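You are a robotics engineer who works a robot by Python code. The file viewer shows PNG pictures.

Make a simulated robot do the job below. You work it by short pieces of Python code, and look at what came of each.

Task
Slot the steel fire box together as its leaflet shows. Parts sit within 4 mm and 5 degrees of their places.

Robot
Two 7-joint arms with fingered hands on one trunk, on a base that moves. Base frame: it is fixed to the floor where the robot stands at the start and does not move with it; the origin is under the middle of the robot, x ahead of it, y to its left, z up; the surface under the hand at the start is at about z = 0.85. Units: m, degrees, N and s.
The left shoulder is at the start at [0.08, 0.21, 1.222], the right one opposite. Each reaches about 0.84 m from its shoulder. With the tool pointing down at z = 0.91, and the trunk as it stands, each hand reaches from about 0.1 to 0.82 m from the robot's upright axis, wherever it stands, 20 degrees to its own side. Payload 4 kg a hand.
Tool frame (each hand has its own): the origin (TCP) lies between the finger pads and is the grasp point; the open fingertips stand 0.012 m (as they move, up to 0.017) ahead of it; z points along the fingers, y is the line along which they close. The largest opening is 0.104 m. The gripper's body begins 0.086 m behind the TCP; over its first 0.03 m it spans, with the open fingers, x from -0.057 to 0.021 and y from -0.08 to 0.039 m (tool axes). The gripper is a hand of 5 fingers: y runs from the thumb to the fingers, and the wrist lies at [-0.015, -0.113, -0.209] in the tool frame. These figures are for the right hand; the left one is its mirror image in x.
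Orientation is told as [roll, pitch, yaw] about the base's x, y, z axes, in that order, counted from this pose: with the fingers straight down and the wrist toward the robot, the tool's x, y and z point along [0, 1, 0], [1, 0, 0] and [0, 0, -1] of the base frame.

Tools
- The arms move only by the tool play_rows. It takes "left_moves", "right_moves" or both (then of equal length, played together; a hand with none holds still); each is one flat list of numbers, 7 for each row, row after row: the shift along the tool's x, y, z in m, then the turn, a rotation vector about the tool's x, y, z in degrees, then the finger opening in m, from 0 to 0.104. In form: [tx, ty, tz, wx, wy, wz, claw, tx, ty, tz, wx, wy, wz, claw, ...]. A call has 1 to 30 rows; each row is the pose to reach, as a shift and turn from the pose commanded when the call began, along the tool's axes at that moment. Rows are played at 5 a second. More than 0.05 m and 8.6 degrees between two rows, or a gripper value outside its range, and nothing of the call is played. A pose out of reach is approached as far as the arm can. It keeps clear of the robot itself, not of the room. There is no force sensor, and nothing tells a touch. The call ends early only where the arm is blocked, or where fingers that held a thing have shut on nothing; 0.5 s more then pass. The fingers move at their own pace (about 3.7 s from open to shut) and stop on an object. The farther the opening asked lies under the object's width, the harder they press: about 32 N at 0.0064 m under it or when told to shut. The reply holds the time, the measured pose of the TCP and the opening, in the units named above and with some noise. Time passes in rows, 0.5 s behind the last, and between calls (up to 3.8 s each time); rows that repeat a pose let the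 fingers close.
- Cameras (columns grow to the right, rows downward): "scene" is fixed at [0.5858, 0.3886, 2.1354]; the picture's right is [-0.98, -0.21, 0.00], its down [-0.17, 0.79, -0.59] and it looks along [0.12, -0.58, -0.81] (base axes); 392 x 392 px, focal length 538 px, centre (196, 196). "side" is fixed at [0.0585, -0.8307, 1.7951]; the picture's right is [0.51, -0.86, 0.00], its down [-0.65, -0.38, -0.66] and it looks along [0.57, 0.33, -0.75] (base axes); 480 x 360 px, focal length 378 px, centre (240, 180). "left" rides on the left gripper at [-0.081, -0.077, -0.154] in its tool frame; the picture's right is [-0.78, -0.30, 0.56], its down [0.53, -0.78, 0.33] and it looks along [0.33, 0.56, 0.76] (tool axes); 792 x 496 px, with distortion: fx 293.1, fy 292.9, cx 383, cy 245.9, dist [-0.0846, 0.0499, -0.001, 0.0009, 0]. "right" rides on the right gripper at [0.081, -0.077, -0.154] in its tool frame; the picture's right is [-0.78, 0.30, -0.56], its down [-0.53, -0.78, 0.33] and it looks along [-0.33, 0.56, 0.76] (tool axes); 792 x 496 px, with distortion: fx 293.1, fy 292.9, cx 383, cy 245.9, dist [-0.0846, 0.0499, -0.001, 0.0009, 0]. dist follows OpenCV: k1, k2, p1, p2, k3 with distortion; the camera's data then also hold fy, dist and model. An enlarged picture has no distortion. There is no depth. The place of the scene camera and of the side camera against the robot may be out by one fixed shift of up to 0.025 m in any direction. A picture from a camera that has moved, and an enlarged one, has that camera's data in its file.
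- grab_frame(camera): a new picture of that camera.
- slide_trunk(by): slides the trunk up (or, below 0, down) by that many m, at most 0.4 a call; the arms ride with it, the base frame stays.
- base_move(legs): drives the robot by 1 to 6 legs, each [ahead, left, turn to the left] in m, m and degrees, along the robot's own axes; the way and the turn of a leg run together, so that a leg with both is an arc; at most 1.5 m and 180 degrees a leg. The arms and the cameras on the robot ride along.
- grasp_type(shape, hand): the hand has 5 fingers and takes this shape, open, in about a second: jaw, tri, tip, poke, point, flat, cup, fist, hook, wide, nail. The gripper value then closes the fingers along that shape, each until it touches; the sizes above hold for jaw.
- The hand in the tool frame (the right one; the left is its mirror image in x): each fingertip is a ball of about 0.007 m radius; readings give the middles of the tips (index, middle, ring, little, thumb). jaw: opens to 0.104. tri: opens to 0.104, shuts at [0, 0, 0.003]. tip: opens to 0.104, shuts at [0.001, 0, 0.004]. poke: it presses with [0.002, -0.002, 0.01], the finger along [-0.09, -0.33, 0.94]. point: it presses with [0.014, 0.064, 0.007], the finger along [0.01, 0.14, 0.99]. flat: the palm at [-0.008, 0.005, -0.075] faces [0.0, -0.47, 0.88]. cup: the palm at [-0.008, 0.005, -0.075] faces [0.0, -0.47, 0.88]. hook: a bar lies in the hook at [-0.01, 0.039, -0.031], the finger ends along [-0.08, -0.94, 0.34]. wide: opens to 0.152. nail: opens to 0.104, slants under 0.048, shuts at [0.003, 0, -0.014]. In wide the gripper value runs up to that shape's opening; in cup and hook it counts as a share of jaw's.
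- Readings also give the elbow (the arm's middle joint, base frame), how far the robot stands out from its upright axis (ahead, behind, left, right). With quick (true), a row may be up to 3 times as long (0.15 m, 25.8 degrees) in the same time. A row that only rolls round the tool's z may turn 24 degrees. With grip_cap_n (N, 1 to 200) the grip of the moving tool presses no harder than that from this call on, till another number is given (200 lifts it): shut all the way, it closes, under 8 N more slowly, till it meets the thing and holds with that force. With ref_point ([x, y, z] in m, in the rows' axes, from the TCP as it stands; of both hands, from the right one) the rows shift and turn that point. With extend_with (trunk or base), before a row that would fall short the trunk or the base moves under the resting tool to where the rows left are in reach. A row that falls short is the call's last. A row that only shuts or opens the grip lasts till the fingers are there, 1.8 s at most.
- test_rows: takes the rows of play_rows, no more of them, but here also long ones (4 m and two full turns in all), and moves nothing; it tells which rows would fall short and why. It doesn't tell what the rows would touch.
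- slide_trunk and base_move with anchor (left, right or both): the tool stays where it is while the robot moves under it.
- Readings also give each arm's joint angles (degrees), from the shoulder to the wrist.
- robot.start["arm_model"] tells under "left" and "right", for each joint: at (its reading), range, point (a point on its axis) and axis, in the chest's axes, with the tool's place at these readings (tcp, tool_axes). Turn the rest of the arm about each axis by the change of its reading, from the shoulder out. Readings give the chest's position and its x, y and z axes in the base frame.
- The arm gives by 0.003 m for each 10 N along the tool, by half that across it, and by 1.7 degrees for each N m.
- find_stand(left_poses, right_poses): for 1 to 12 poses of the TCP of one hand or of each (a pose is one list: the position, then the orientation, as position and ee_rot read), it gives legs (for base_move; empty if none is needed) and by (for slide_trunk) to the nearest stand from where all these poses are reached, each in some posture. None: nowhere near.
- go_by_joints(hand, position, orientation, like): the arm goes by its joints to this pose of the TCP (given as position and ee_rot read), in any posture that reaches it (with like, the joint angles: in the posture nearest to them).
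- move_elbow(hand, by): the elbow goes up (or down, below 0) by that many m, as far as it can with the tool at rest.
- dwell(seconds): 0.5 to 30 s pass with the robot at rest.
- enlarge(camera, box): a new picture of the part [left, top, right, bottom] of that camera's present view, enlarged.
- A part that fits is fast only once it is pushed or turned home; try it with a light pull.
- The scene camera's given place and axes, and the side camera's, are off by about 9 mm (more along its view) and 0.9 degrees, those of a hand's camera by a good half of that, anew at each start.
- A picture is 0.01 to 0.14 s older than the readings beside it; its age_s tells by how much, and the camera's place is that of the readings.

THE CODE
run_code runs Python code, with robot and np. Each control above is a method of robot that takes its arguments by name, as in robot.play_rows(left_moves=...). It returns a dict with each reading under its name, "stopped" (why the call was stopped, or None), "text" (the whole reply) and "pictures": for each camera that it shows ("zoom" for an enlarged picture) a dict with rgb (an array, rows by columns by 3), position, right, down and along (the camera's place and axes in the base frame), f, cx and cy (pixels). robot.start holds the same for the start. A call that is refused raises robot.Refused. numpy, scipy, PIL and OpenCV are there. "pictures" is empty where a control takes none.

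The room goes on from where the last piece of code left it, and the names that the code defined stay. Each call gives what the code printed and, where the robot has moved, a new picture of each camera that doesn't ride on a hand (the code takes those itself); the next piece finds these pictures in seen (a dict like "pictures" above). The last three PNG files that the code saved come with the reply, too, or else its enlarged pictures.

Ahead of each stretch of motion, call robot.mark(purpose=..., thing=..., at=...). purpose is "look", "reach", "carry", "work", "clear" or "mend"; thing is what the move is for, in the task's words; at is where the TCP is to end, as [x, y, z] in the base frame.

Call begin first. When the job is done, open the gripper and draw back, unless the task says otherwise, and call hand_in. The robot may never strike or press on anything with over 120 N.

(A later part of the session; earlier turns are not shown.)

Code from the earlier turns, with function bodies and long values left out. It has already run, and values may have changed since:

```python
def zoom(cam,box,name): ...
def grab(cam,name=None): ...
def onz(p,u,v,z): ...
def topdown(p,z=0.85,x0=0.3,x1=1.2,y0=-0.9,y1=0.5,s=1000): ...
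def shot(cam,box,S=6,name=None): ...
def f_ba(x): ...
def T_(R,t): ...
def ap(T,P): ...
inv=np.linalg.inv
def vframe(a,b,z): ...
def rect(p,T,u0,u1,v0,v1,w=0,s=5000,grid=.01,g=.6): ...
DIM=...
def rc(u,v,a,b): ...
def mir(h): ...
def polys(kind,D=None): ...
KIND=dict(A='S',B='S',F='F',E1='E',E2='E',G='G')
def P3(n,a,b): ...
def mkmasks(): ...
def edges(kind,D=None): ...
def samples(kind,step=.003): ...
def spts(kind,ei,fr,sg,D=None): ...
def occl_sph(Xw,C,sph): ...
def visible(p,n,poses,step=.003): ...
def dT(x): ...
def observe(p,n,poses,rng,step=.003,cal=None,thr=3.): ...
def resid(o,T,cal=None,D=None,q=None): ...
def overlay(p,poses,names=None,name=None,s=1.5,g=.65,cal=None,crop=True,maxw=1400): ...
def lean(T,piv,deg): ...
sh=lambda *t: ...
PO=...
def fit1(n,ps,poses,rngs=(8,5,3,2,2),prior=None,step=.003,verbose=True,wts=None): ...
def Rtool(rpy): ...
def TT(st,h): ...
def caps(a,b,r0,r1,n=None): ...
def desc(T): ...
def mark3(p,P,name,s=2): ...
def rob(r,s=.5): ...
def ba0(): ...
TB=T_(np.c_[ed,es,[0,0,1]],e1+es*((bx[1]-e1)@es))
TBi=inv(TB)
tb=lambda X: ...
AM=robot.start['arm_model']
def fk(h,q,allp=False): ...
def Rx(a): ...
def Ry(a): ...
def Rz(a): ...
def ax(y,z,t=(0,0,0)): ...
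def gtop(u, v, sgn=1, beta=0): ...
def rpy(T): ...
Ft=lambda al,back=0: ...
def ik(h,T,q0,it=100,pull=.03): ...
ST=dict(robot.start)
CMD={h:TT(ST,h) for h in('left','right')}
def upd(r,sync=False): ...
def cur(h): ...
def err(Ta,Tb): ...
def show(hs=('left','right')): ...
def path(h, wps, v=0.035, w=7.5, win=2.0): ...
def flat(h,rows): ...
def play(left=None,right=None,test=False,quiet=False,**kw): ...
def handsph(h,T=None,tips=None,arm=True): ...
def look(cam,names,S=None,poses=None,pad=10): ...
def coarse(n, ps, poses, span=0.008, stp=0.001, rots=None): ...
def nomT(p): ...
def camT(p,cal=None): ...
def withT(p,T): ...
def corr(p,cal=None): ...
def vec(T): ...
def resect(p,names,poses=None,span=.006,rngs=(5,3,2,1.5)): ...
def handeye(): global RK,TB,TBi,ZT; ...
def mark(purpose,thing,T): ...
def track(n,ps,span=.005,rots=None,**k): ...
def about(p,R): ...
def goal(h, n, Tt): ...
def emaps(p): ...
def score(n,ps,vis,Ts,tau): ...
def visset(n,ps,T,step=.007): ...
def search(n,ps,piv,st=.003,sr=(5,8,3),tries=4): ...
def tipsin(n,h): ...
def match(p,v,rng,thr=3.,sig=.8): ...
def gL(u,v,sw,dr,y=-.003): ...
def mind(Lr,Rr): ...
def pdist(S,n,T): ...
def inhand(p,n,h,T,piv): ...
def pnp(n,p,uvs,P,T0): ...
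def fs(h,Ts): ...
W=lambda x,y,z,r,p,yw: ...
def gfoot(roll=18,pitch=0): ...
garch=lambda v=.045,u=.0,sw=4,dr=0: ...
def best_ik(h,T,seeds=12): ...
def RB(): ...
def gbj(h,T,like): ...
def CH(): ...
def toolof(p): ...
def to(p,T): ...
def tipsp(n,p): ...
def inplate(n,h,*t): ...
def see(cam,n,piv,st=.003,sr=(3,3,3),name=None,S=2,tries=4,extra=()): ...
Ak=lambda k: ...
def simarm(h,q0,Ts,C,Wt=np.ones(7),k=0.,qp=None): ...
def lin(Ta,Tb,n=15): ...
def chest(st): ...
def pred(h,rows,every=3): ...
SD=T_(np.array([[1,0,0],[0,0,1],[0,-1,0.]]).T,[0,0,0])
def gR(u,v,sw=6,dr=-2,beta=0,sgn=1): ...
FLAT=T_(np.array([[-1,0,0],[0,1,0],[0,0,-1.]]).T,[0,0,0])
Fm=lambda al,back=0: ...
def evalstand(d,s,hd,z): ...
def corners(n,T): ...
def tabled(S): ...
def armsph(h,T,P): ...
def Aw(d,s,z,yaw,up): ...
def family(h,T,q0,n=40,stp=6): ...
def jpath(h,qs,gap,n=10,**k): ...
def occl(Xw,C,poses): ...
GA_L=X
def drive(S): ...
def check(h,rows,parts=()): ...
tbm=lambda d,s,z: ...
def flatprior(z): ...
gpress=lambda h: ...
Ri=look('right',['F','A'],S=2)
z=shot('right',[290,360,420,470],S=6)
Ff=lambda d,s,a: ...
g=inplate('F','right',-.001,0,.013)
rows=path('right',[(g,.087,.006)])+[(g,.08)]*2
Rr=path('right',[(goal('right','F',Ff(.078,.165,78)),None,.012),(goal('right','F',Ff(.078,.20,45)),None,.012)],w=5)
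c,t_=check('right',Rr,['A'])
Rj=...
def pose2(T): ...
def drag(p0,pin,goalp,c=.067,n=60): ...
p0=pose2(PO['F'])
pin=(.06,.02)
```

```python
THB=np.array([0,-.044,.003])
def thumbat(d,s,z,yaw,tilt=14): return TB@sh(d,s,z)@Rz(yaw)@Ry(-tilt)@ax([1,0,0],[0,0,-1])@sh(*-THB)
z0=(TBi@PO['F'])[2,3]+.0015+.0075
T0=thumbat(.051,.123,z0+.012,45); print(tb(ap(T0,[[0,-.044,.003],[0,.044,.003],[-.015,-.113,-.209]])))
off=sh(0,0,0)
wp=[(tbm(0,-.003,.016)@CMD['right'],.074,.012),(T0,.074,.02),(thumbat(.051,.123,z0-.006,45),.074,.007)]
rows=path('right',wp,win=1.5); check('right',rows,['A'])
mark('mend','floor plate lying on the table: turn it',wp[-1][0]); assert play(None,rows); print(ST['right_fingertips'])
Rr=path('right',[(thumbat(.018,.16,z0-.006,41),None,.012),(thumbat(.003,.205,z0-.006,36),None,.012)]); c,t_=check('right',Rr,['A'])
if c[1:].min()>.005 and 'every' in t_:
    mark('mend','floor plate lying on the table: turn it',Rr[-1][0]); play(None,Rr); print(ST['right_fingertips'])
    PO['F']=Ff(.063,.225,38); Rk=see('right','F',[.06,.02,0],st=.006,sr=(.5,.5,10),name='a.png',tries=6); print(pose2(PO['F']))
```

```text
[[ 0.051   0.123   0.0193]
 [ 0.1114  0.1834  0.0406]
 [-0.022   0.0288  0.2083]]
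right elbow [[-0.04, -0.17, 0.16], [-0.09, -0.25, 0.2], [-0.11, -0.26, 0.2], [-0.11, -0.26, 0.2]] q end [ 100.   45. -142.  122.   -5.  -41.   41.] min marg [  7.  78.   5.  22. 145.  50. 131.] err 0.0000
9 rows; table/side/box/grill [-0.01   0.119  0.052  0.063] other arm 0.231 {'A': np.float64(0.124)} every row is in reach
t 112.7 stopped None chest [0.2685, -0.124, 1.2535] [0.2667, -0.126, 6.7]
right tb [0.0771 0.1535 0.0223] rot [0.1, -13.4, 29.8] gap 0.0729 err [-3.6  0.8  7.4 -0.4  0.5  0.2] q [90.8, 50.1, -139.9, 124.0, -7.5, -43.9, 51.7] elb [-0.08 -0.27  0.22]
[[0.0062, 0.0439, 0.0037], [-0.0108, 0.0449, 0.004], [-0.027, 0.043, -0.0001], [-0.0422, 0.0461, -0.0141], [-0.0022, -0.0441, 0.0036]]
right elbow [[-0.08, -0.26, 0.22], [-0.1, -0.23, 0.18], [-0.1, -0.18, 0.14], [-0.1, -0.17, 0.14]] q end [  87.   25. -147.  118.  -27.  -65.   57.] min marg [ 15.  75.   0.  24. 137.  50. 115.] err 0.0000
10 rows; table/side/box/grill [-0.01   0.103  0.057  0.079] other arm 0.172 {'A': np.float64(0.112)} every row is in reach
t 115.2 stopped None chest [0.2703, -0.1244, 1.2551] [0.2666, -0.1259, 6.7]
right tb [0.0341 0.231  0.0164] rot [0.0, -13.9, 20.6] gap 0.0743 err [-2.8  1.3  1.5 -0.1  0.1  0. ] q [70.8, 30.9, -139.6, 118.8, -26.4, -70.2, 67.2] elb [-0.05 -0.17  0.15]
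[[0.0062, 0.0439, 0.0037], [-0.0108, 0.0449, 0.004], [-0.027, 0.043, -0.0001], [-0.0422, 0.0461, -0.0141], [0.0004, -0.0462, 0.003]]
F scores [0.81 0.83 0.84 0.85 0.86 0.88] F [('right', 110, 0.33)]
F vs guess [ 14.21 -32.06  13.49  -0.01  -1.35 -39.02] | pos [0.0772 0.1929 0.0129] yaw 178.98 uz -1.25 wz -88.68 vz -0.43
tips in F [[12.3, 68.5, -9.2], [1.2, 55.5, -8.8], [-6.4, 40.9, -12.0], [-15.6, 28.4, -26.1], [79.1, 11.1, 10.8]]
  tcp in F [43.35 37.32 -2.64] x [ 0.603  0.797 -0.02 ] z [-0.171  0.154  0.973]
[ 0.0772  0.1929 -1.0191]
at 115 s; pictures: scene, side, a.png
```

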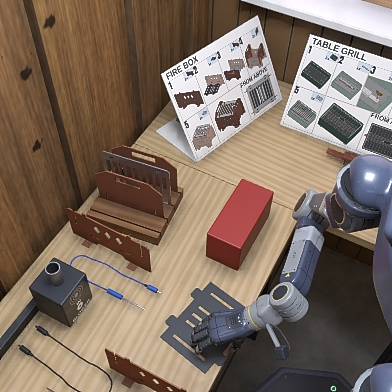

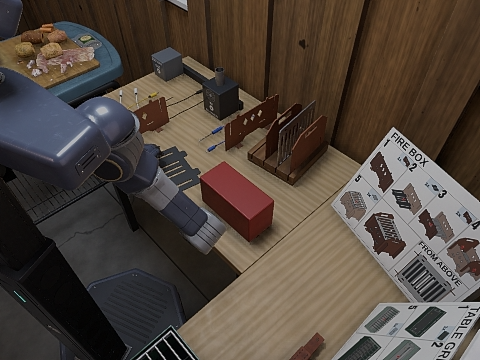

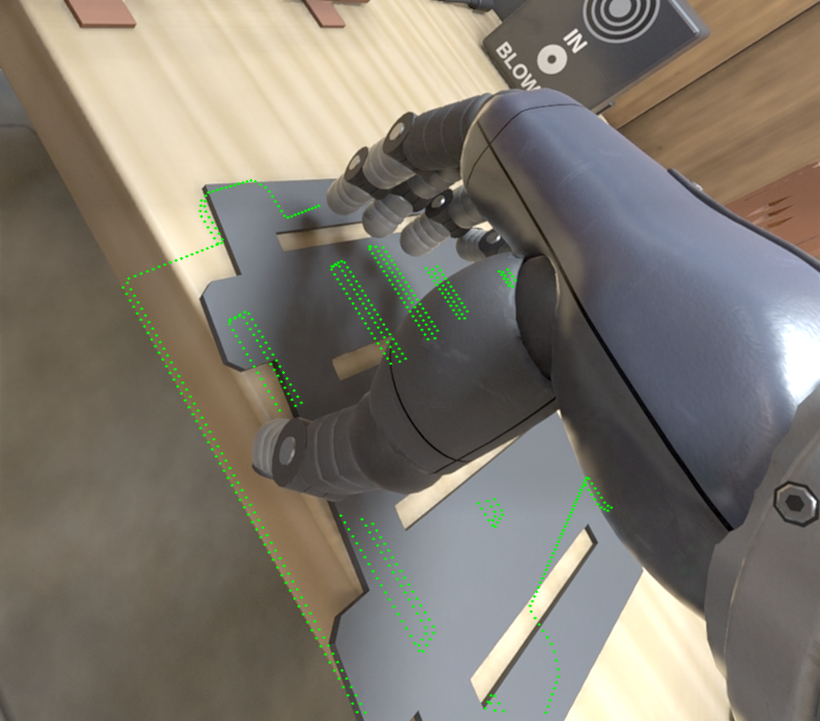

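```python
PO['F']=Ff(*p0); search('F',[Rk],[0,0,0],st=.004,sr=(.5,.5,3)); p0=pose2(PO['F']); print(p0); tipsp('F',Rk)
pw=tb(ap(PO['F'],[.075,.043,0]))[0]; print(pw)
THB=np.array([0,-.045,.003]); z0=pw[2]+.0015+.0062
dE=CMD['right']@inv(toolof(Rk))
wp=[(tbm(.003,-.003,.016)@CMD['right'],.074,.012),(dE@thumbat(pw[0],pw[1],z0+.012,40,10),.074,.022),(dE@thumbat(pw[0],pw[1],z0-.003,40,10),.074,.006)]
rows=path('right',wp,win=1.5); c,t_=check('right',rows,['A'])
mark('mend','floor plate lying on the table: turn it',wp[-1][0]); assert play(None,rows); print(ST['right_fingertips'])
Rl=see('right','F',[0,0,0],st=.002,sr=(.5,.5,1),name='a.png')
for c_ in(.05,.067): print(c_,drag(p0,(.075,.046),[(.003,.15),(-.003,.2),(-.003,.25),(-.003,.29)],c_))
```

```text
F scores [0.25 0.25 0.25 0.26] F [('right', 307, 0.15)]
F vs guess [-1.29  0.59 -0.59  0.13 -0.16 -0.33] | pos [ 0.0815  0.1783 -0.0012] yaw -101.69 uz -0.16 wz -89.79 vz -0.13
[ 0.0815  0.1783 78.3123]
tips in F [[-78.6, 32.0, -22.4], [-67.9, 18.7, -22.3], [-55.0, 8.6, -25.8], [-44.5, -2.4, -40.1], [-9.8, 86.7, -1.6]]
  tcp in F [-42.19  56.68 -15.51] x [-0.672  0.741 -0.001] z [-0.177 -0.159  0.971]
[ 0.0242  0.1135 -0.0015]
right elbow [[-0.05, -0.17, 0.15], [-0.03, -0.23, 0.21], [-0.04, -0.26, 0.24], [-0.04, -0.26, 0.24]] q end [  83.   54. -143.  126.  -14.  -53.   69.] min marg [ 24.  69.   4.  19. 139.  45. 103.] err 0.0000
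10 rows; table/side/box/grill [-0.007  0.117  0.067  0.138] other arm 0.174 {'A': np.float64(0.113)} every row is in reach
t 117.6 stopped None chest [0.2696, -0.1247, 1.2549] [0.2667, -0.126, 6.7]
right tb [0.058  0.1407 0.0184] rot [-0.3, -9.9, 24.5] gap 0.0724 err [-2.   0.4  3.8 -0.3 -0.1 -0. ] q [81.7, 54.7, -143.4, 127.0, -14.2, -55.4, 69.0] elb [-0.03 -0.26  0.24]
[[0.0062, 0.0439, 0.0037], [-0.0108, 0.0449, 0.004], [-0.027, 0.043, -0.0001], [-0.0422, 0.0461, -0.0141], [-0.0007, -0.0453, 0.0018]]
F scores [0.12] F [('right', 584, 0.14)]
F vs guess [-0.09 -1.48 -0.8  -0.12  0.18 -0.15] | pos [ 0.0814  0.1768 -0.002 ] yaw -101.84 uz -0.01 wz -89.97 vz 0.02
tips in F [[3.0, -7.2, -22.0], [12.7, -21.2, -21.9], [24.8, -32.3, -25.6], [33.6, -44.6, -40.0], [76.6, 42.0, -8.9]]
  tcp in F [ 41.33  15.15 -18.25] x [-0.619  0.785  0.003] z [-0.13  -0.106  0.986]
0.05 [[0.081, 0.19, 58.927], [0.085, 0.205, 34.611], [0.079, 0.218, 10.476], [0.066, 0.236, -6.569]]
0.067 [[0.079, 0.195, 62.143], [0.083, 0.216, 42.112], [0.084, 0.235, 21.613], [0.076, 0.252, 5.957]]
at 118 s; pictures: scene, side, a.png
```

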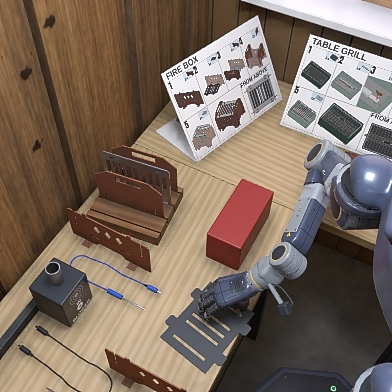

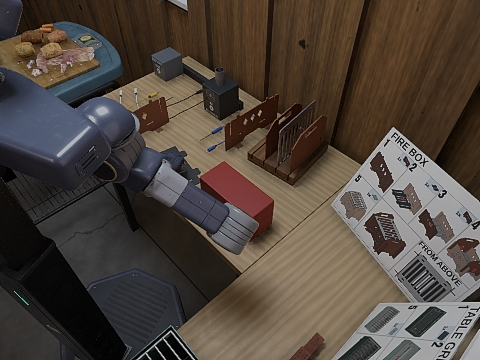

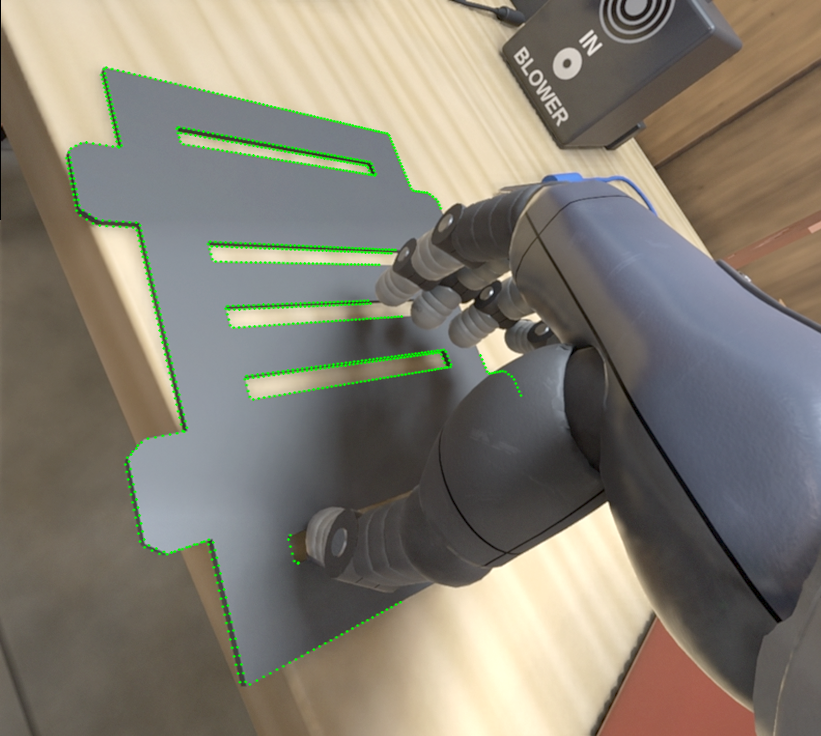

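```python
import inspect
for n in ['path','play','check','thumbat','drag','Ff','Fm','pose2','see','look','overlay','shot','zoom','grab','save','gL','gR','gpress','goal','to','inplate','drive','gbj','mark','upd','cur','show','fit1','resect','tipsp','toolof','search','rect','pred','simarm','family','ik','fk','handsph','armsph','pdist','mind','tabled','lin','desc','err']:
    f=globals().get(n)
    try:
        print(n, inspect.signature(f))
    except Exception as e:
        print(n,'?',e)
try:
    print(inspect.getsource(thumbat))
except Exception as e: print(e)
show()
print(dE, pw, z0, THB)
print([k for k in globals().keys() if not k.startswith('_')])
```

```text
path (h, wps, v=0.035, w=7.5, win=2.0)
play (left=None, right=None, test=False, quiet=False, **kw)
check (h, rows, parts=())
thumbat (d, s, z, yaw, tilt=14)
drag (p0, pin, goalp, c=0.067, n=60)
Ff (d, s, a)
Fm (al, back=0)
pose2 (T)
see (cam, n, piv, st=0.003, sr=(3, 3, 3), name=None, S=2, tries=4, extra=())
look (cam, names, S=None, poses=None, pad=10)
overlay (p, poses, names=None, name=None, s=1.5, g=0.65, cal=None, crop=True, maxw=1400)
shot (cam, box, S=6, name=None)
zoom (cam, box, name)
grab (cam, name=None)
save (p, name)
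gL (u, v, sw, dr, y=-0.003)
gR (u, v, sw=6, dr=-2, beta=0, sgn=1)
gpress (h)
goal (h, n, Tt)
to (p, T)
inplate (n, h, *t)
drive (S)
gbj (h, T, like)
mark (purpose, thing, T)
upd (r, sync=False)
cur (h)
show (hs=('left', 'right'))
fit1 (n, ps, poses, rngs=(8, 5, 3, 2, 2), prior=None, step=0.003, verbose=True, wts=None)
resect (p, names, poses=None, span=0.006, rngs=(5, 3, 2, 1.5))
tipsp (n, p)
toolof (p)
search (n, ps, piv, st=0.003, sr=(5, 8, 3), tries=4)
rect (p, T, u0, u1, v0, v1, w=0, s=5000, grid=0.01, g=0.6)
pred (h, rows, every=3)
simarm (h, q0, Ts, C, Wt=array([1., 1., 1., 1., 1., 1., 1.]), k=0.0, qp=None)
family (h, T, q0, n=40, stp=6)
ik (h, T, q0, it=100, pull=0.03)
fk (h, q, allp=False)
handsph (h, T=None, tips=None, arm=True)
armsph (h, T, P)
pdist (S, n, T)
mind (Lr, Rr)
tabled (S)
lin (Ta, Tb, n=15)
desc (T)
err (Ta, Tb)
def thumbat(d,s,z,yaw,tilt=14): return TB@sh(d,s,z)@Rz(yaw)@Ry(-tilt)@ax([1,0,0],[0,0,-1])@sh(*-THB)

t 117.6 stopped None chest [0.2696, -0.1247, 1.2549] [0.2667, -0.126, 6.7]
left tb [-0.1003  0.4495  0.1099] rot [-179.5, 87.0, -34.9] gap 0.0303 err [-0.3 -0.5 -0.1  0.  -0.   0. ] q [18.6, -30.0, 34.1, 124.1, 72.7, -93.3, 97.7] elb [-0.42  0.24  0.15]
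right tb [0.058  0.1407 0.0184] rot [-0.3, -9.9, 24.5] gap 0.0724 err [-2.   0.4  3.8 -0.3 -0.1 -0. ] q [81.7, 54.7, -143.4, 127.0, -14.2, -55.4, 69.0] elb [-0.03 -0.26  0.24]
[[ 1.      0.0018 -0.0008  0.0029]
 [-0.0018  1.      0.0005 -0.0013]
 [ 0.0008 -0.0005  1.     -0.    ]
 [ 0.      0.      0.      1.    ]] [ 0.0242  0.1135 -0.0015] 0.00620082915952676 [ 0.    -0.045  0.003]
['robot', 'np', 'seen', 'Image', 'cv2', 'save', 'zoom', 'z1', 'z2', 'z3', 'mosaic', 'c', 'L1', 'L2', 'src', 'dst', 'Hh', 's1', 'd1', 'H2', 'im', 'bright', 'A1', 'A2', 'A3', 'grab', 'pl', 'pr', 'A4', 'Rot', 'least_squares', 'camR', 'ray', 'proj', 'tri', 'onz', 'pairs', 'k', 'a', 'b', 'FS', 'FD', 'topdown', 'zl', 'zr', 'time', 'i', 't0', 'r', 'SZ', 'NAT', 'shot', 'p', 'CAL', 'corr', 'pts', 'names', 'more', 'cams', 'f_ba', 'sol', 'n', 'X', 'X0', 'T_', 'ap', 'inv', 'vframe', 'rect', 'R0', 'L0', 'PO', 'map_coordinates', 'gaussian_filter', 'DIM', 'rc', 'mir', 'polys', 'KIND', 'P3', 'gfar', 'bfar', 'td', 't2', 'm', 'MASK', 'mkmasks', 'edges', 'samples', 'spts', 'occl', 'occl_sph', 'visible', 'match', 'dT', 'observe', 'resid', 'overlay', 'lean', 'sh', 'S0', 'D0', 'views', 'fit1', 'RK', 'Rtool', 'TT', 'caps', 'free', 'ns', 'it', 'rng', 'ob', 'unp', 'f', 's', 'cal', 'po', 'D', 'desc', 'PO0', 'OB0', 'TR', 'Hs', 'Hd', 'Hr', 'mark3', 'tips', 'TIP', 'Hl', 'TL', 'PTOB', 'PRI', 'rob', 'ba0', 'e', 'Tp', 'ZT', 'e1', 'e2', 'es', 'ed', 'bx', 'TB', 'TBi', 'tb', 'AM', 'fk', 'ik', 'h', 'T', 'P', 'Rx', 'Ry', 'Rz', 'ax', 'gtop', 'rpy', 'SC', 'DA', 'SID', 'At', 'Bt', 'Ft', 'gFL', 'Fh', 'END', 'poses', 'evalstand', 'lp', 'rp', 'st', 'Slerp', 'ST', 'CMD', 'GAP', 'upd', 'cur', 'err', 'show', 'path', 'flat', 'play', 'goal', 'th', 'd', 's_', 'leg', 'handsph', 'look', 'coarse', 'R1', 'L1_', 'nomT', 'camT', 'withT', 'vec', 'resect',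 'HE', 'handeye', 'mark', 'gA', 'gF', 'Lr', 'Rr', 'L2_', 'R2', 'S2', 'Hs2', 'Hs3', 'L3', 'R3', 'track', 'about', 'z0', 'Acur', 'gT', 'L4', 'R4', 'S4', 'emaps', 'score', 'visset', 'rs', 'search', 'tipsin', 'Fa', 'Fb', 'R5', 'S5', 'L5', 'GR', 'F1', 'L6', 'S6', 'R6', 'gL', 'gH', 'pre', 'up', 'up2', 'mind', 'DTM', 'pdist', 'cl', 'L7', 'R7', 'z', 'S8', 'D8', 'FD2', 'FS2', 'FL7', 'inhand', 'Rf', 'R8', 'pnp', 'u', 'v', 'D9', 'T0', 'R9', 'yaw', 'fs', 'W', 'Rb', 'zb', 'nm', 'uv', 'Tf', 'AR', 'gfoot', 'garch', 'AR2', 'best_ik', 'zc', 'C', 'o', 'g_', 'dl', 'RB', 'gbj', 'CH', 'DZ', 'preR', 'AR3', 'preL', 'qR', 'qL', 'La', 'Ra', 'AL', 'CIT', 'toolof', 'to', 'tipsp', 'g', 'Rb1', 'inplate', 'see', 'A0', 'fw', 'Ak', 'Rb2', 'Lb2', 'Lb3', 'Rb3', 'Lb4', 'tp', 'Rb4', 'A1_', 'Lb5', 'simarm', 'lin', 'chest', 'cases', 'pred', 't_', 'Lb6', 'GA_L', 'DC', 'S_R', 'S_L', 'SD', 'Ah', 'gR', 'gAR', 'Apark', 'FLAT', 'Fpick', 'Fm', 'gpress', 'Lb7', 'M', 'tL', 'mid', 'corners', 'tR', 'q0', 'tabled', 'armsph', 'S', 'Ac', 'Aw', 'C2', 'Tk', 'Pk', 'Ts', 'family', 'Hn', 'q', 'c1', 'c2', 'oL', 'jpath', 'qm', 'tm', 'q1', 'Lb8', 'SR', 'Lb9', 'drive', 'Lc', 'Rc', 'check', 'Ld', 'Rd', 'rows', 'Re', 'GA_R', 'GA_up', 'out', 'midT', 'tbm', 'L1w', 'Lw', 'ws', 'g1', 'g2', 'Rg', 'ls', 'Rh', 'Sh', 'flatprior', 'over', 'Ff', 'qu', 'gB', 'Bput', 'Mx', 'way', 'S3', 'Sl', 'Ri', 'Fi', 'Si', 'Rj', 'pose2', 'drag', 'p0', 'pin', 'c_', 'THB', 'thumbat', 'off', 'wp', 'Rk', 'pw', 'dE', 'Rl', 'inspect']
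at 118 s; pictures: none, as the robot has not moved
```

```python
ps=grab('scene','a.png'); pr=grab('right','b.png'); pl=grab('side','c.png')
```

```text
at 118 s; pictures: a.png, b.png, c.png
```

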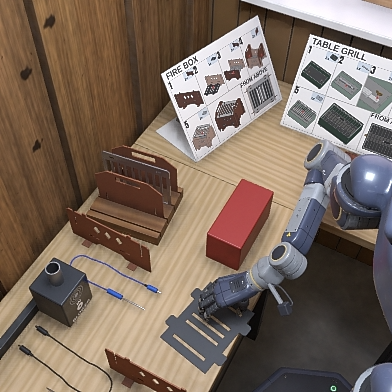

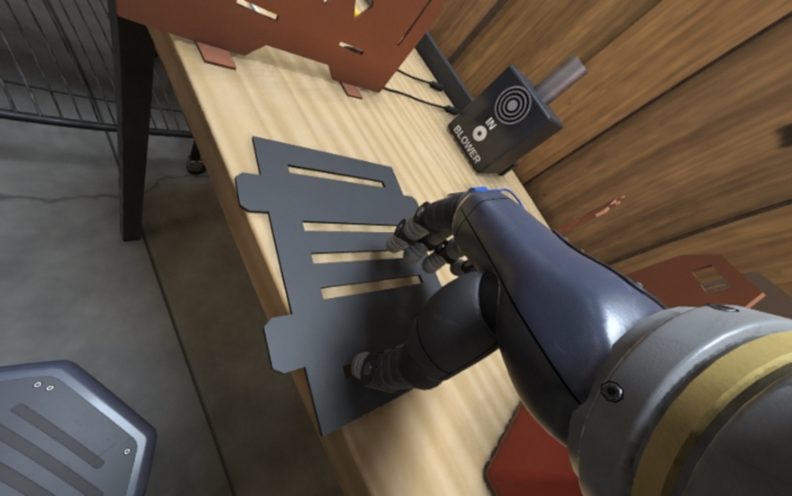

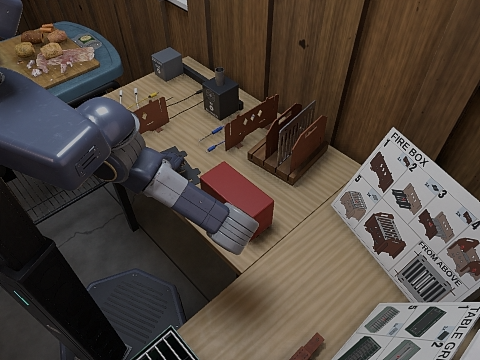

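```python
p=zoom('scene',[155,10,300,165],'a.png'); p=zoom('side',[325,140,480,310],'b.png')
```

```text
at 118 s; pictures: a.png, b.png
```

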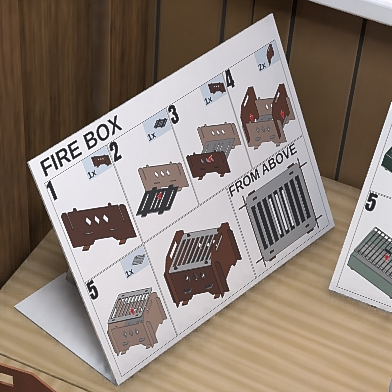

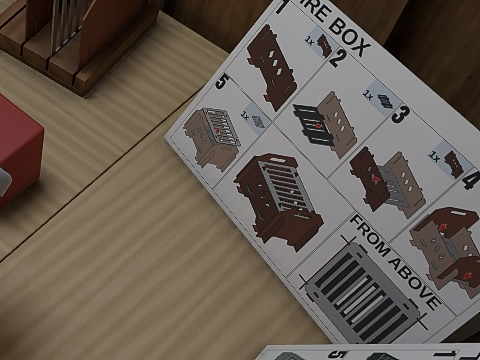

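```python
p0=pose2(PO['F']); print(p0)
pts=[(.003,.15),(-.003,.20),(-.003,.25),(-.003,.29)]
for c in (.06,.067,.075): print(c,drag(p0,(.075,.046),pts,c))
wp=[(dE@thumbat(.003,.15,z0-.003,36,10),None,.012),(dE@thumbat(-.003,.20,z0-.003,32,10),None,.012),(dE@thumbat(-.003,.225,z0-.003,30,10),None,.012)]
rows=path('right',wp); check('right',rows,['A'])
```

```text
[ 0.0814  0.1768 78.161 ]
0.06 [[0.08, 0.192, 60.285], [0.084, 0.211, 38.47], [0.082, 0.227, 16.434], [0.072, 0.244, 0.155]]
0.067 [[0.079, 0.194, 61.616], [0.084, 0.215, 41.537], [0.084, 0.234, 21.038], [0.076, 0.251, 5.431]]
0.075 [[0.078, 0.196, 63.056], [0.083, 0.22, 44.865], [0.085, 0.242, 26.141], [0.08, 0.26, 11.462]]
right elbow [[-0.03, -0.26, 0.24], [-0.04, -0.22, 0.19], [-0.06, -0.16, 0.14], [-0.08, -0.13, 0.13]] q end [  69.   20. -131.  115.  -25.  -76.   61.] min marg [ 25.  70.   4.  21. 139.  39. 103.] err 0.0000
12 rows; table/side/box/grill [-0.006  0.114  0.07   0.132] other arm 0.142 {'A': np.float64(0.098)} every row is in reach
at 118 s; pictures: scene, side
```

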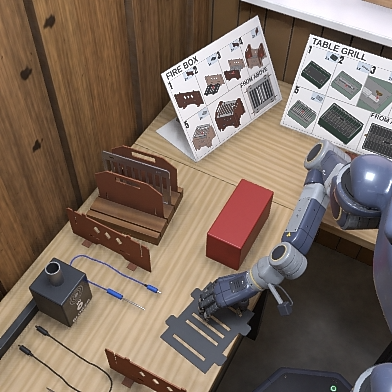

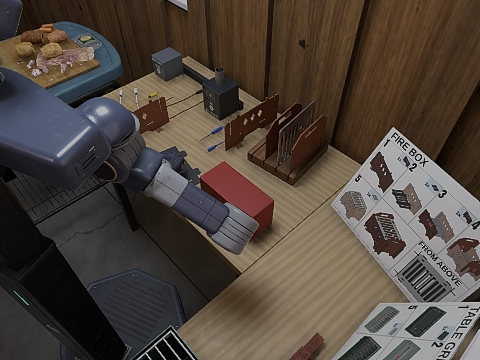

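```python
mark('mend','floor plate',wp[-1][0]); play(right=rows)
tr=drag(p0,(.075,.046),[(.003,.15),(-.003,.20),(-.003,.225)]); print(tr)
PO['F']=Ff(*tr[-1])
p=see('right','F',(.075,.046,0),st=.005,sr=(.3,.3,10),name='a.png'); print(pose2(PO['F']))
```

```text
t 120.5 stopped None chest [0.2692, -0.1249, 1.2547] [0.2667, -0.126, 6.7]
right tb [0.0359 0.2433 0.0176] rot [-0.4, -9.5, 14.9] gap 0.0768 err [-1.5 -2.2  3.  -0.6  0.3  0.4] q [64.5, 21.4, -129.2, 115.9, -24.1, -78.8, 61.5] elb [-0.07 -0.13  0.13]
[[0.079, 0.194, 61.616], [0.084, 0.215, 41.537], [0.085, 0.225, 31.285]]
F scores [0.22 0.22 0.22 0.22] F [('right', 493, 0.15)]
F vs guess [-5.29  4.56 -1.17 -0.14 -0.16  8.89] | pos [ 0.0797  0.2296 -0.0018] yaw -139.82 uz -0.05 wz -89.79 vz -0.20
tips in F [[-18.9, 37.9, -20.3], [-17.0, 21.0, -20.3], [-11.8, 5.5, -24.1], [-10.0, -9.5, -38.5], [68.7, 45.6, -6.8]]
  tcp in F [ 25.4   39.36 -16.93] x [-0.172  0.985  0.006] z [-0.158 -0.033  0.987]
[ 0.0797  0.2296 40.1761]
at 120 s; pictures: scene, side, a.png
```

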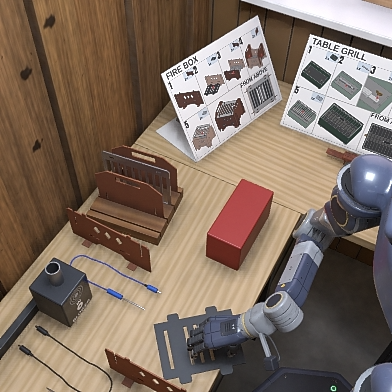

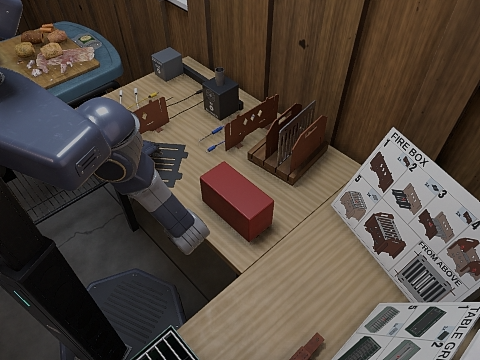

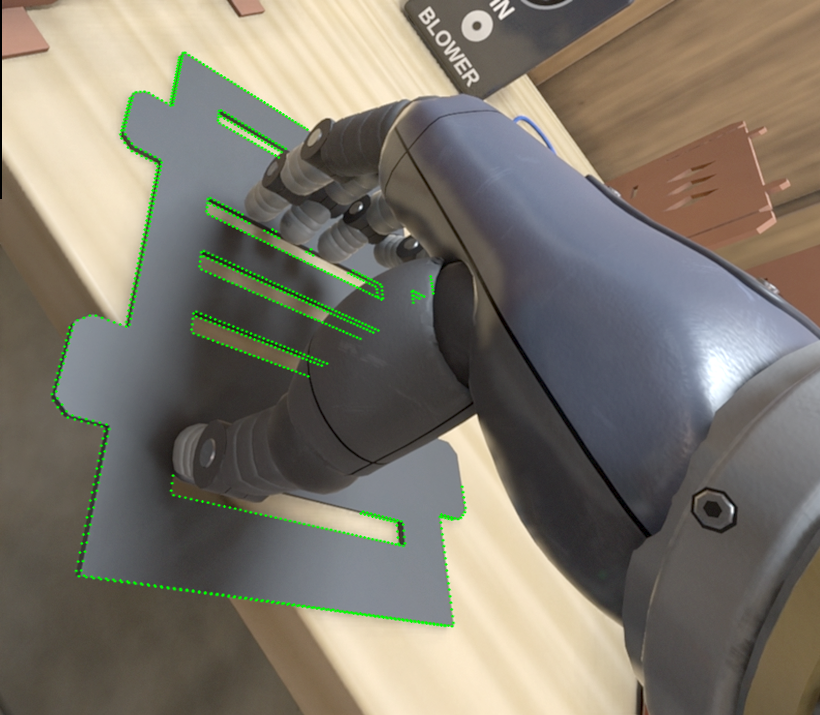

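```python
z=zoom('right',[300,300,440,420],'a.png'); z=zoom('scene',[310,125,392,200],'b.png'); z=zoom('side',[270,310,350,360],'c.png')
print(ST['right_fingertips'])
```

```text
[[0.0062, 0.0439, 0.0037], [-0.0108, 0.0449, 0.004], [-0.027, 0.043, -0.0001], [-0.0422, 0.0461, -0.0141], [-0.0012, -0.0448, 0.0029]]
at 120 s; pictures: a.png, b.png, c.png
```

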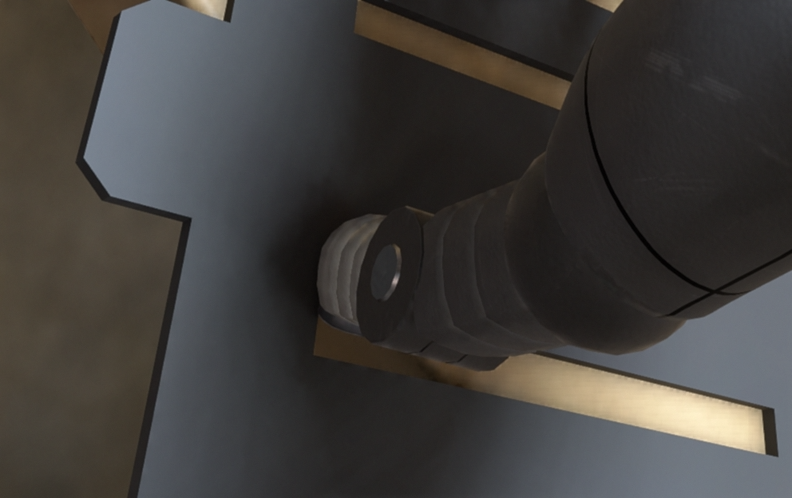

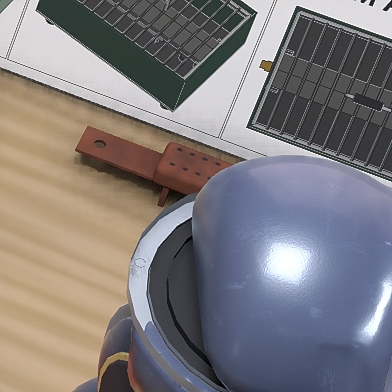

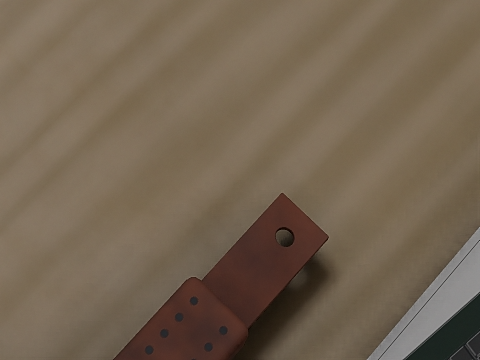

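```python
p0=pose2(PO['F'])
thw=tb(ap(toolof(p),THB))[0]; thc=tb(ap(CMD['right'],THB))[0]; print(thw,thc, tb(ap(PO['F'],[.075,.046,0])))
pts=[(-.011,.222),(-.017,.25),(-.017,.28),(-.017,.30),(-.017,.31)]
for c in (.067,.075,.08): print(c,drag(p0,(.075,.046),pts,c))
def fext(x):
    X=tb(ap(Ff(*x),spts('floor' if 'floor' in DIM else KIND['F'],*samples(KIND['F'],.005))[0])); return np.round(np.r_[X.min(0)[:2],X.max(0)[:2]],3)
for x in drag(p0,(.075,.046),pts,.075): print(fext(x))
print(desc(TBi@PO['A']))
```

```text
[-0.003   0.221   0.0047] [-0.0005  0.2237  0.0037] [[-0.0073  0.2163 -0.002 ]]
0.067 [[0.076, 0.231, 37.659], [0.071, 0.242, 26.119], [0.067, 0.254, 14.02], [0.063, 0.263, 6.346], [0.06, 0.268, 2.673]]
0.075 [[0.076, 0.232, 37.871], [0.071, 0.243, 27.284], [0.068, 0.257, 16.15], [0.064, 0.266, 9.018], [0.062, 0.272, 5.579]]
0.08 [[0.076, 0.232, 37.996], [0.071, 0.245, 27.974], [0.068, 0.259, 17.419], [0.065, 0.269, 10.622], [0.063, 0.274, 7.33]]
[-0.047  0.114  0.199  0.35 ]
[-0.051  0.133  0.193  0.353]
[-0.048  0.154  0.184  0.36 ]
[-0.047  0.168  0.175  0.364]
[-0.045  0.177  0.169  0.367]
pos [ 0.1076  0.3835 -0.    ] yaw -0.05 uz -0.00 wz 0.02 vz 89.98
at 120 s; pictures: none, as the robot has not moved
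```

```python
wp=[(dE@thumbat(-.012,.224,z0-.0033,30,10),None,.008),(dE@thumbat(-.017,.253,z0-.0033,27,10),None,.012),(dE@thumbat(-.017,.303,z0-.0033,22,10),None,.012)]
rows=path('right',wp); c,t_=check('right',rows,['A'])
if 'every row' in t_:
    mark('mend','floor plate',wp[-1][0]); play(right=rows)
    PO['F']=Ff(.064,.266,10)
    p=see('right','F',(.075,.046,0),st=.005,sr=(.3,.3,10),name='a.png'); print(pose2(PO['F']))
```

```text
right elbow [[-0.07, -0.13, 0.13], [-0.11, -0.09, 0.11], [-0.19, -0.03, 0.1], [-0.19, -0.02, 0.1]] q end [  66.   -9. -119.  100.  -45.  -74.   52.] min marg [ 41.  57.  17.  32. 119.  35. 109.] err 0.0000
10 rows; table/side/box/grill [-0.006  0.121  0.089  0.143] other arm 0.069 {'A': np.float64(0.03)} every row is in reach
t 123.0 stopped None chest [0.2692, -0.1249, 1.2546] [0.2666, -0.126, 6.7]
right tb [0.0234 0.3176 0.0161] rot [-0.3, -9.5, 6.8] gap 0.0775 err [-2.8 -0.4  1.9 -0.5  0.4  0.3] q [64.4, -10.4, -117.7, 101.0, -45.2, -75.3, 50.4] elb [-0.19 -0.02  0.1 ]
F scores [0.19] F [('right', 373, 0.17)]
F vs guess [-6.47 -2.55 -0.92 -0.03 -0.13 -1.67] | pos [ 0.0575  0.2635 -0.0015] yaw -171.67 uz -0.13 wz -89.87 vz -0.05
tips in F [[-15.6, 75.3, -20.2], [-20.7, 59.1, -20.1], [-22.1, 42.7, -23.9], [-26.5, 28.2, -38.3], [70.6, 46.1, -6.5]]
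  tcp in F [ 25.56  58.71 -16.71] x [0.241 0.971 0.004] z [-0.158  0.035  0.987]
[0.0575 0.2635 8.333 ]
at 123 s; pictures: scene, side, a.png
```

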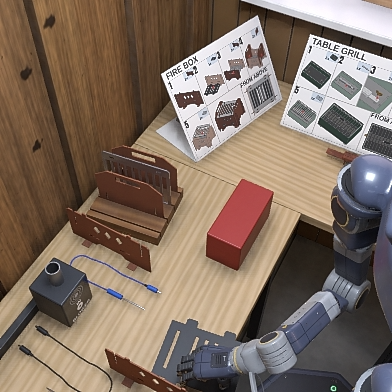

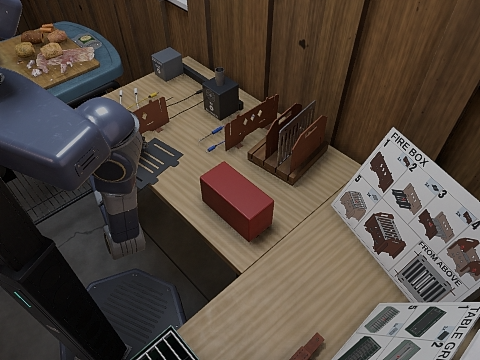

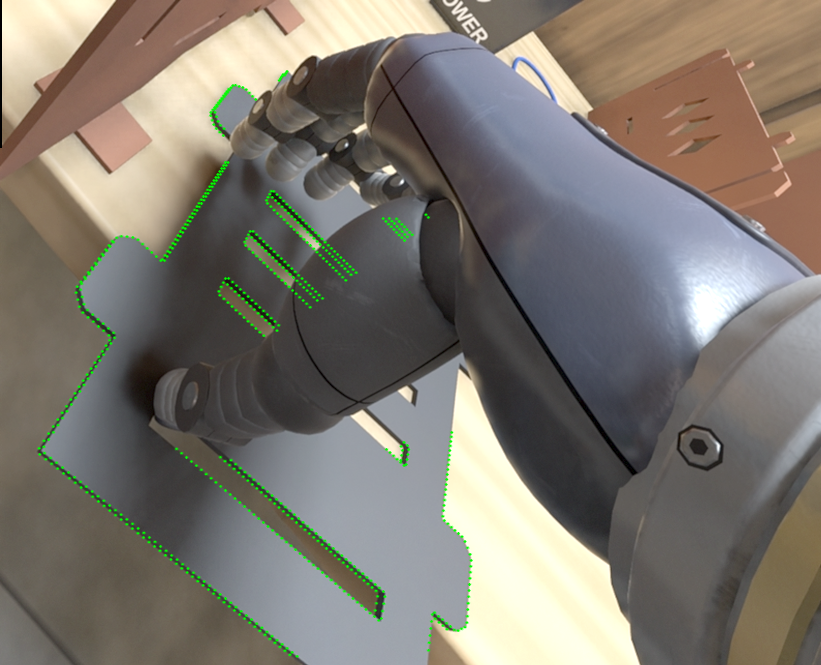

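```python
p0=pose2(PO['F']); pin=(-.025,-.036)
pw=tb(ap(PO['F'],[pin[0]-.002,pin[1],0]))[0]; print(pw)
for dd in(.036,.042): print(drag(p0,pin,[(pw[0]-dd,pw[1]-.006)],.075))
zz=z0
wp=[(dE@thumbat(-.014,.30,zz+.012,22,10),None,.012),(dE@thumbat(pw[0],pw[1]+.003,zz+.014,24,10),None,.035),(dE@thumbat(pw[0],pw[1]+.001,zz-.0033,24,10),None,.008),(dE@thumbat(pw[0],pw[1]+.001,zz-.0033,24,10),None,None,1),(dE@thumbat(pw[0]-.042,pw[1]-.005,zz-.0033,22,10),None,.008)]
rows=path('right',wp); c,t_=check('right',rows,['A'])
```

```text
[ 0.0895  0.2317 -0.0014]
[[0.03, 0.262, -1.722]]
[[0.025, 0.263, -3.374]]
right elbow [[-0.19, -0.02, 0.11], [-0.17, -0.04, 0.1], [-0.16, -0.06, 0.1], [-0.13, -0.09, 0.11], [-0.12, -0.1, 0.11]] q end [  73.   12. -122.  110.  -26.  -74.   53.] min marg [ 31.  56.  25.  37. 119.  40. 119.] err 0.0000
16 rows; table/side/box/grill [-0.007  0.132  0.11   0.132] other arm 0.072 {'A': np.float64(0.03)} every row is in reach
at 123 s; pictures: scene, side
```

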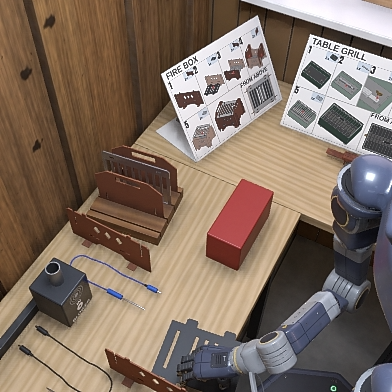

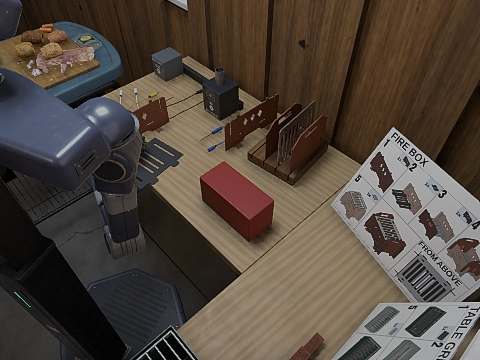

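```python
pin=(-.025,-.031); pw=tb(ap(PO['F'],[pin[0]-.002,pin[1],0]))[0]
wp=[(dE@thumbat(-.014,.30,zz+.012,22,10),None,.012),(dE@thumbat(pw[0],pw[1]+.003,zz+.014,24,10),None,.035),(dE@thumbat(pw[0],pw[1]+.001,zz-.0033,24,10),None,.008),(dE@thumbat(pw[0],pw[1]+.001,zz-.0033,24,10),None,None,1),(dE@thumbat(pw[0]-.042,pw[1]-.005,zz-.0033,22,10),None,.008)]
rows=path('right',wp); mark('mend','floor plate',wp[-1][0]); play(right=rows)
PO['F']=Ff(.028,.262,0)
p=see('right','F',(0,0,0),st=.008,sr=(.3,.3,5),name='a.png'); print(pose2(PO['F']))
```

```text
t 126.7 stopped None chest [0.2702, -0.1246, 1.2542] [0.2667, -0.126, 6.7]
right tb [0.0904 0.2459 0.016 ] rot [-0.2, -10.1, 6.5] gap 0.0776 err [ 0.6 -0.8  1.7 -0.1 -0.1 -0. ] q [72.1, 10.1, -120.8, 110.2, -27.4, -74.6, 51.6] elb [-0.12 -0.1   0.11]
F scores [0.07] F [('right', 575, 0.2)]
F vs guess [-0.47  2.19 -1.64  0.05  0.01 -9.01] | pos [ 0.0275  0.2642 -0.0022] yaw 170.99 uz 0.01 wz -89.95 vz 0.05
tips in F [[-99.8, 19.7, -20.5], [-109.5, 5.6, -20.4], [-115.6, -9.6, -24.1], [-123.9, -22.3, -38.5], [-26.8, -33.6, -5.3]]
  tcp in F [-65.37  -8.22 -16.66] x [0.514 0.858 0.001] z [-0.147  0.087  0.985]
[ 0.0275  0.2642 -9.0078]
at 127 s; pictures: scene, side, a.png
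```

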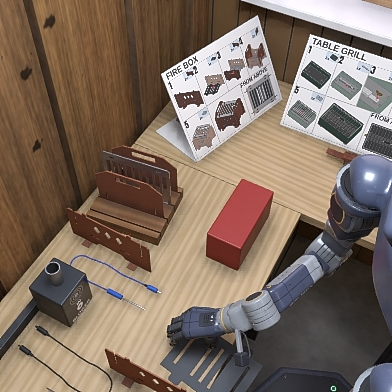

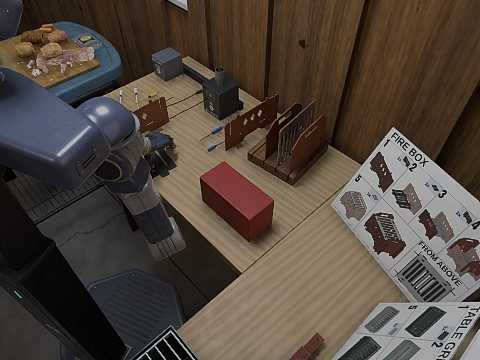

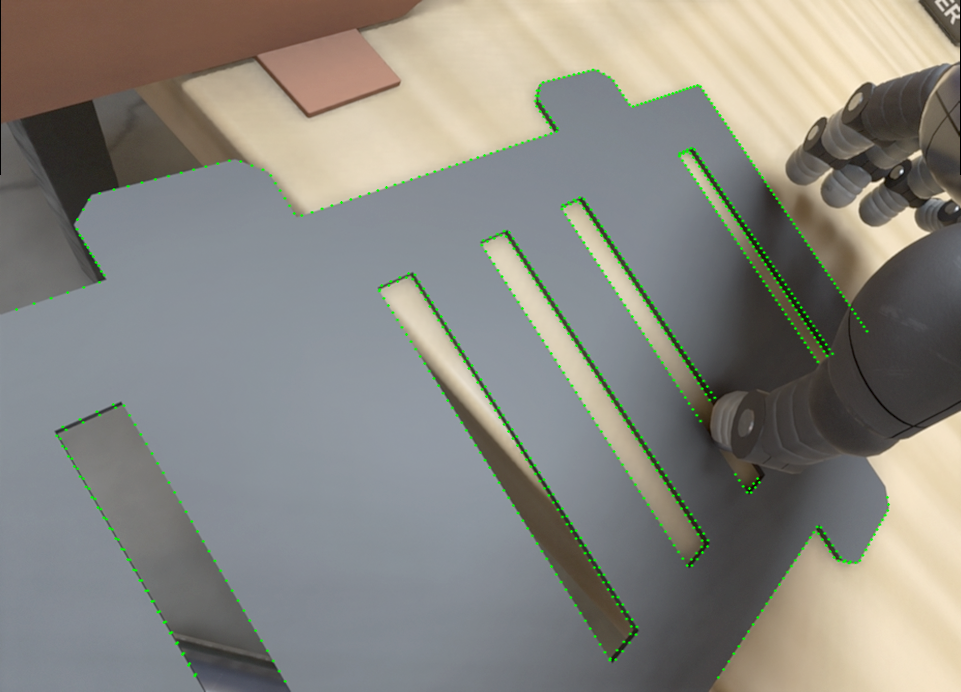

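```python
thc=tb(ap(inv(dE)@CMD['right'],THB))[0]; print(thc)
pw=tb(ap(PO['F'],[-.026,.036,0]))[0]; print(pw)
wp=[(dE@thumbat(thc[0]+.001,thc[1]+.004,zz+.008,22,10),None,.012),(dE@thumbat(pw[0],pw[1]-.003,zz+.008,14,10),None,.035),(dE@thumbat(pw[0],pw[1],zz-.0033,14,10),None,.008),(dE@thumbat(pw[0],pw[1],zz-.0033,14,10),None,None,1),(dE@thumbat(pw[0]-.0115,pw[1]+.003,zz-.0033,15,10),None,.005)]
rows=path('right',wp); c,t_=check('right',rows,['A'])
if 'every row' in t_:
    mark('mend','floor plate',wp[-1][0]); play(right=rows)
    PO['F']=Ff(.021,.264,-4)
    p=see('right','F',(0,0,0),st=.005,sr=(.3,.3,5),name='a.png'); print(pose2(PO['F']))
```

```text
[0.0467 0.2317 0.0029]
[ 0.0588  0.2957 -0.0022]
right elbow [[-0.12, -0.09, 0.11], [-0.21, 0.03, 0.11], [-0.21, 0.02, 0.11], [-0.21, 0.02, 0.11]] q end [  78.  -17. -115.   96.  -47.  -68.   44.] min marg [ 27.  48.  27.  37. 117.  41. 121.] err 0.0000
10 rows; table/side/box/grill [-0.008  0.138  0.116  0.137] other arm 0.079 {'A': np.float64(0.031)} every row is in reach
t 129.2 stopped None chest [0.2699, -0.1245, 1.2542] [0.2668, -0.126, 6.7]
right tb [0.0935 0.3083 0.0159] rot [-0.3, -10.3, -0.7] gap 0.0737 err [ 1.2 -0.2  1.6 -0.2 -0.3 -0.2] q [76.7, -17.7, -114.3, 96.9, -48.4, -68.4, 44.0] elb [-0.21  0.02  0.11]
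F scores [0.12] F [('right', 403, 0.21)]
F vs guess [ 1.28  0.71 -1.02  0.04 -0.02 -4.6 ] | pos [ 0.0223  0.2647 -0.0016] yaw 171.40 uz -0.01 wz -89.96 vz 0.04
tips in F [[-102.1, 74.4, -20.6], [-109.7, 59.2, -20.5], [-113.8, 43.3, -24.3], [-120.3, 29.7, -38.7], [-27.3, 34.7, -6.3]]
  tcp in F [-64.22  51.35 -16.6 ] x [0.396 0.918 0.004] z [-0.161  0.065  0.985]
[ 0.0223  0.2647 -8.6026]
at 129 s; pictures: scene, side, a.png
```

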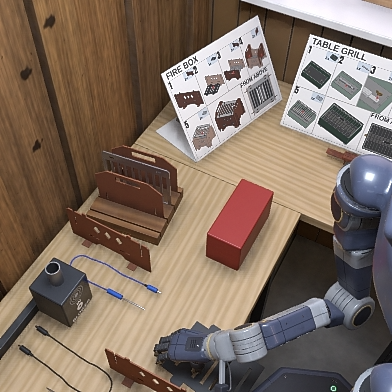

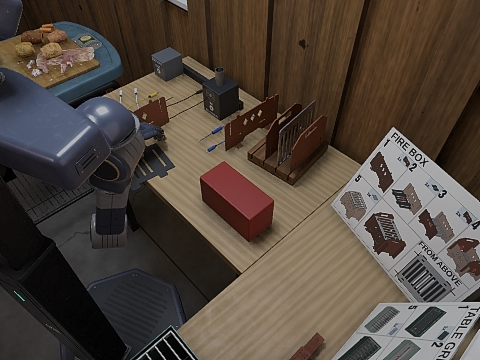

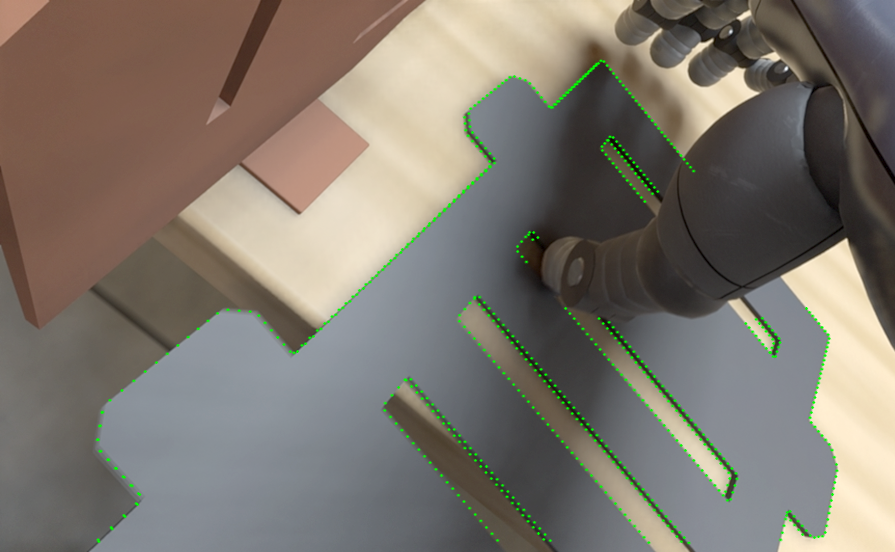

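```python
print(np.round(GA_L,3))
def FmA(al,back=0,dz=0,yaw=0,roll=0): return PO['A']@sh(0,.0395+dz,0)@inv(SD)@Rx(-al)@Rz(yaw)@Ry(roll)@sh(0,-.075-back,0)@FLAT
shutL=[[0.006,0.009,0.004],[-0.011,0.009,0.004],[-0.027,0.01,0],[-0.042,0.012,-0.012],[0,-0.008,0.003]]
print(ST['left_fingertips'])
shutL=np.array(shutL)*[-1,1,1]
C=CH()
for v in(.008,.018,.028):
  for al in(10,15,18):
    o=[]
    for sw,dr in((3,11),(12,11),(8,6),(8,15)):
        T=FmA(al)@gL(.037,v,sw,dr); S=handsph('left',T,shutL,arm=False); o.append(round(tabled(S)[0]+.002,4))
    print(v,al,o,'A %.3f'%pdist(S,'A',PO['A']))
print(AM['left']['range'],AM['right']['range'])
```

```text
[[-0.995  0.097 -0.015  0.006]
 [ 0.007  0.222  0.975  0.046]
 [ 0.098  0.97  -0.222  0.002]
 [ 0.     0.     0.     1.   ]]
[[-0.0062, 0.0218, 0.003], [0.0108, 0.0216, 0.004], [0.0286, 0.022, -0.0004], [0.0423, 0.0239, -0.0122], [-0.0004, -0.023, 0.003]]
0.008 10 [np.float64(-0.0042), np.float64(-0.0058), np.float64(0.001), np.float64(-0.0098)] A 0.043
0.008 15 [np.float64(0.002), np.float64(0.0009), np.float64(0.0078), np.float64(-0.0028)] A 0.046
0.008 18 [np.float64(0.0052), np.float64(0.0051), np.float64(0.0119), np.float64(0.0007)] A 0.047
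0.018 10 [np.float64(-0.006), np.float64(-0.0076), np.float64(-0.0008), np.float64(-0.0115)] A 0.033
0.018 15 [np.float64(-0.0005), np.float64(-0.0016), np.float64(0.0052), np.float64(-0.0053)] A 0.036
0.018 18 [np.float64(0.0022), np.float64(0.002), np.float64(0.0089), np.float64(-0.0024)] A 0.038
0.028 10 [np.float64(-0.0077), np.float64(-0.0093), np.float64(-0.0025), np.float64(-0.012)] A 0.023
0.028 15 [np.float64(-0.003), np.float64(-0.0042), np.float64(0.0026), np.float64(-0.0079)] A 0.026
0.028 18 [np.float64(-0.0008), np.float64(-0.0011), np.float64(0.0058), np.float64(-0.0055)] A 0.028
[[-107.0, 107.0], [-66.0, 124.0], [-147.0, 147.0], [2.0, 147.0], [-164.0, 164.0], [-115.0, 115.0], [-172.0, 172.0]] [[-107.0, 107.0], [-66.0, 124.0], [-147.0, 147.0], [2.0, 147.0], [-164.0, 164.0], [-115.0, 115.0], [-172.0, 172.0]]
at 129 s; pictures: none, as the robot has not moved
```

```python
pl=grab('left','a.png'); z=zoom('scene',[60,320,170,392],'b.png'); z=zoom('side',[120,80,220,170],'c.png')
```

```text
at 129 s; pictures: a.png, b.png, c.png
```

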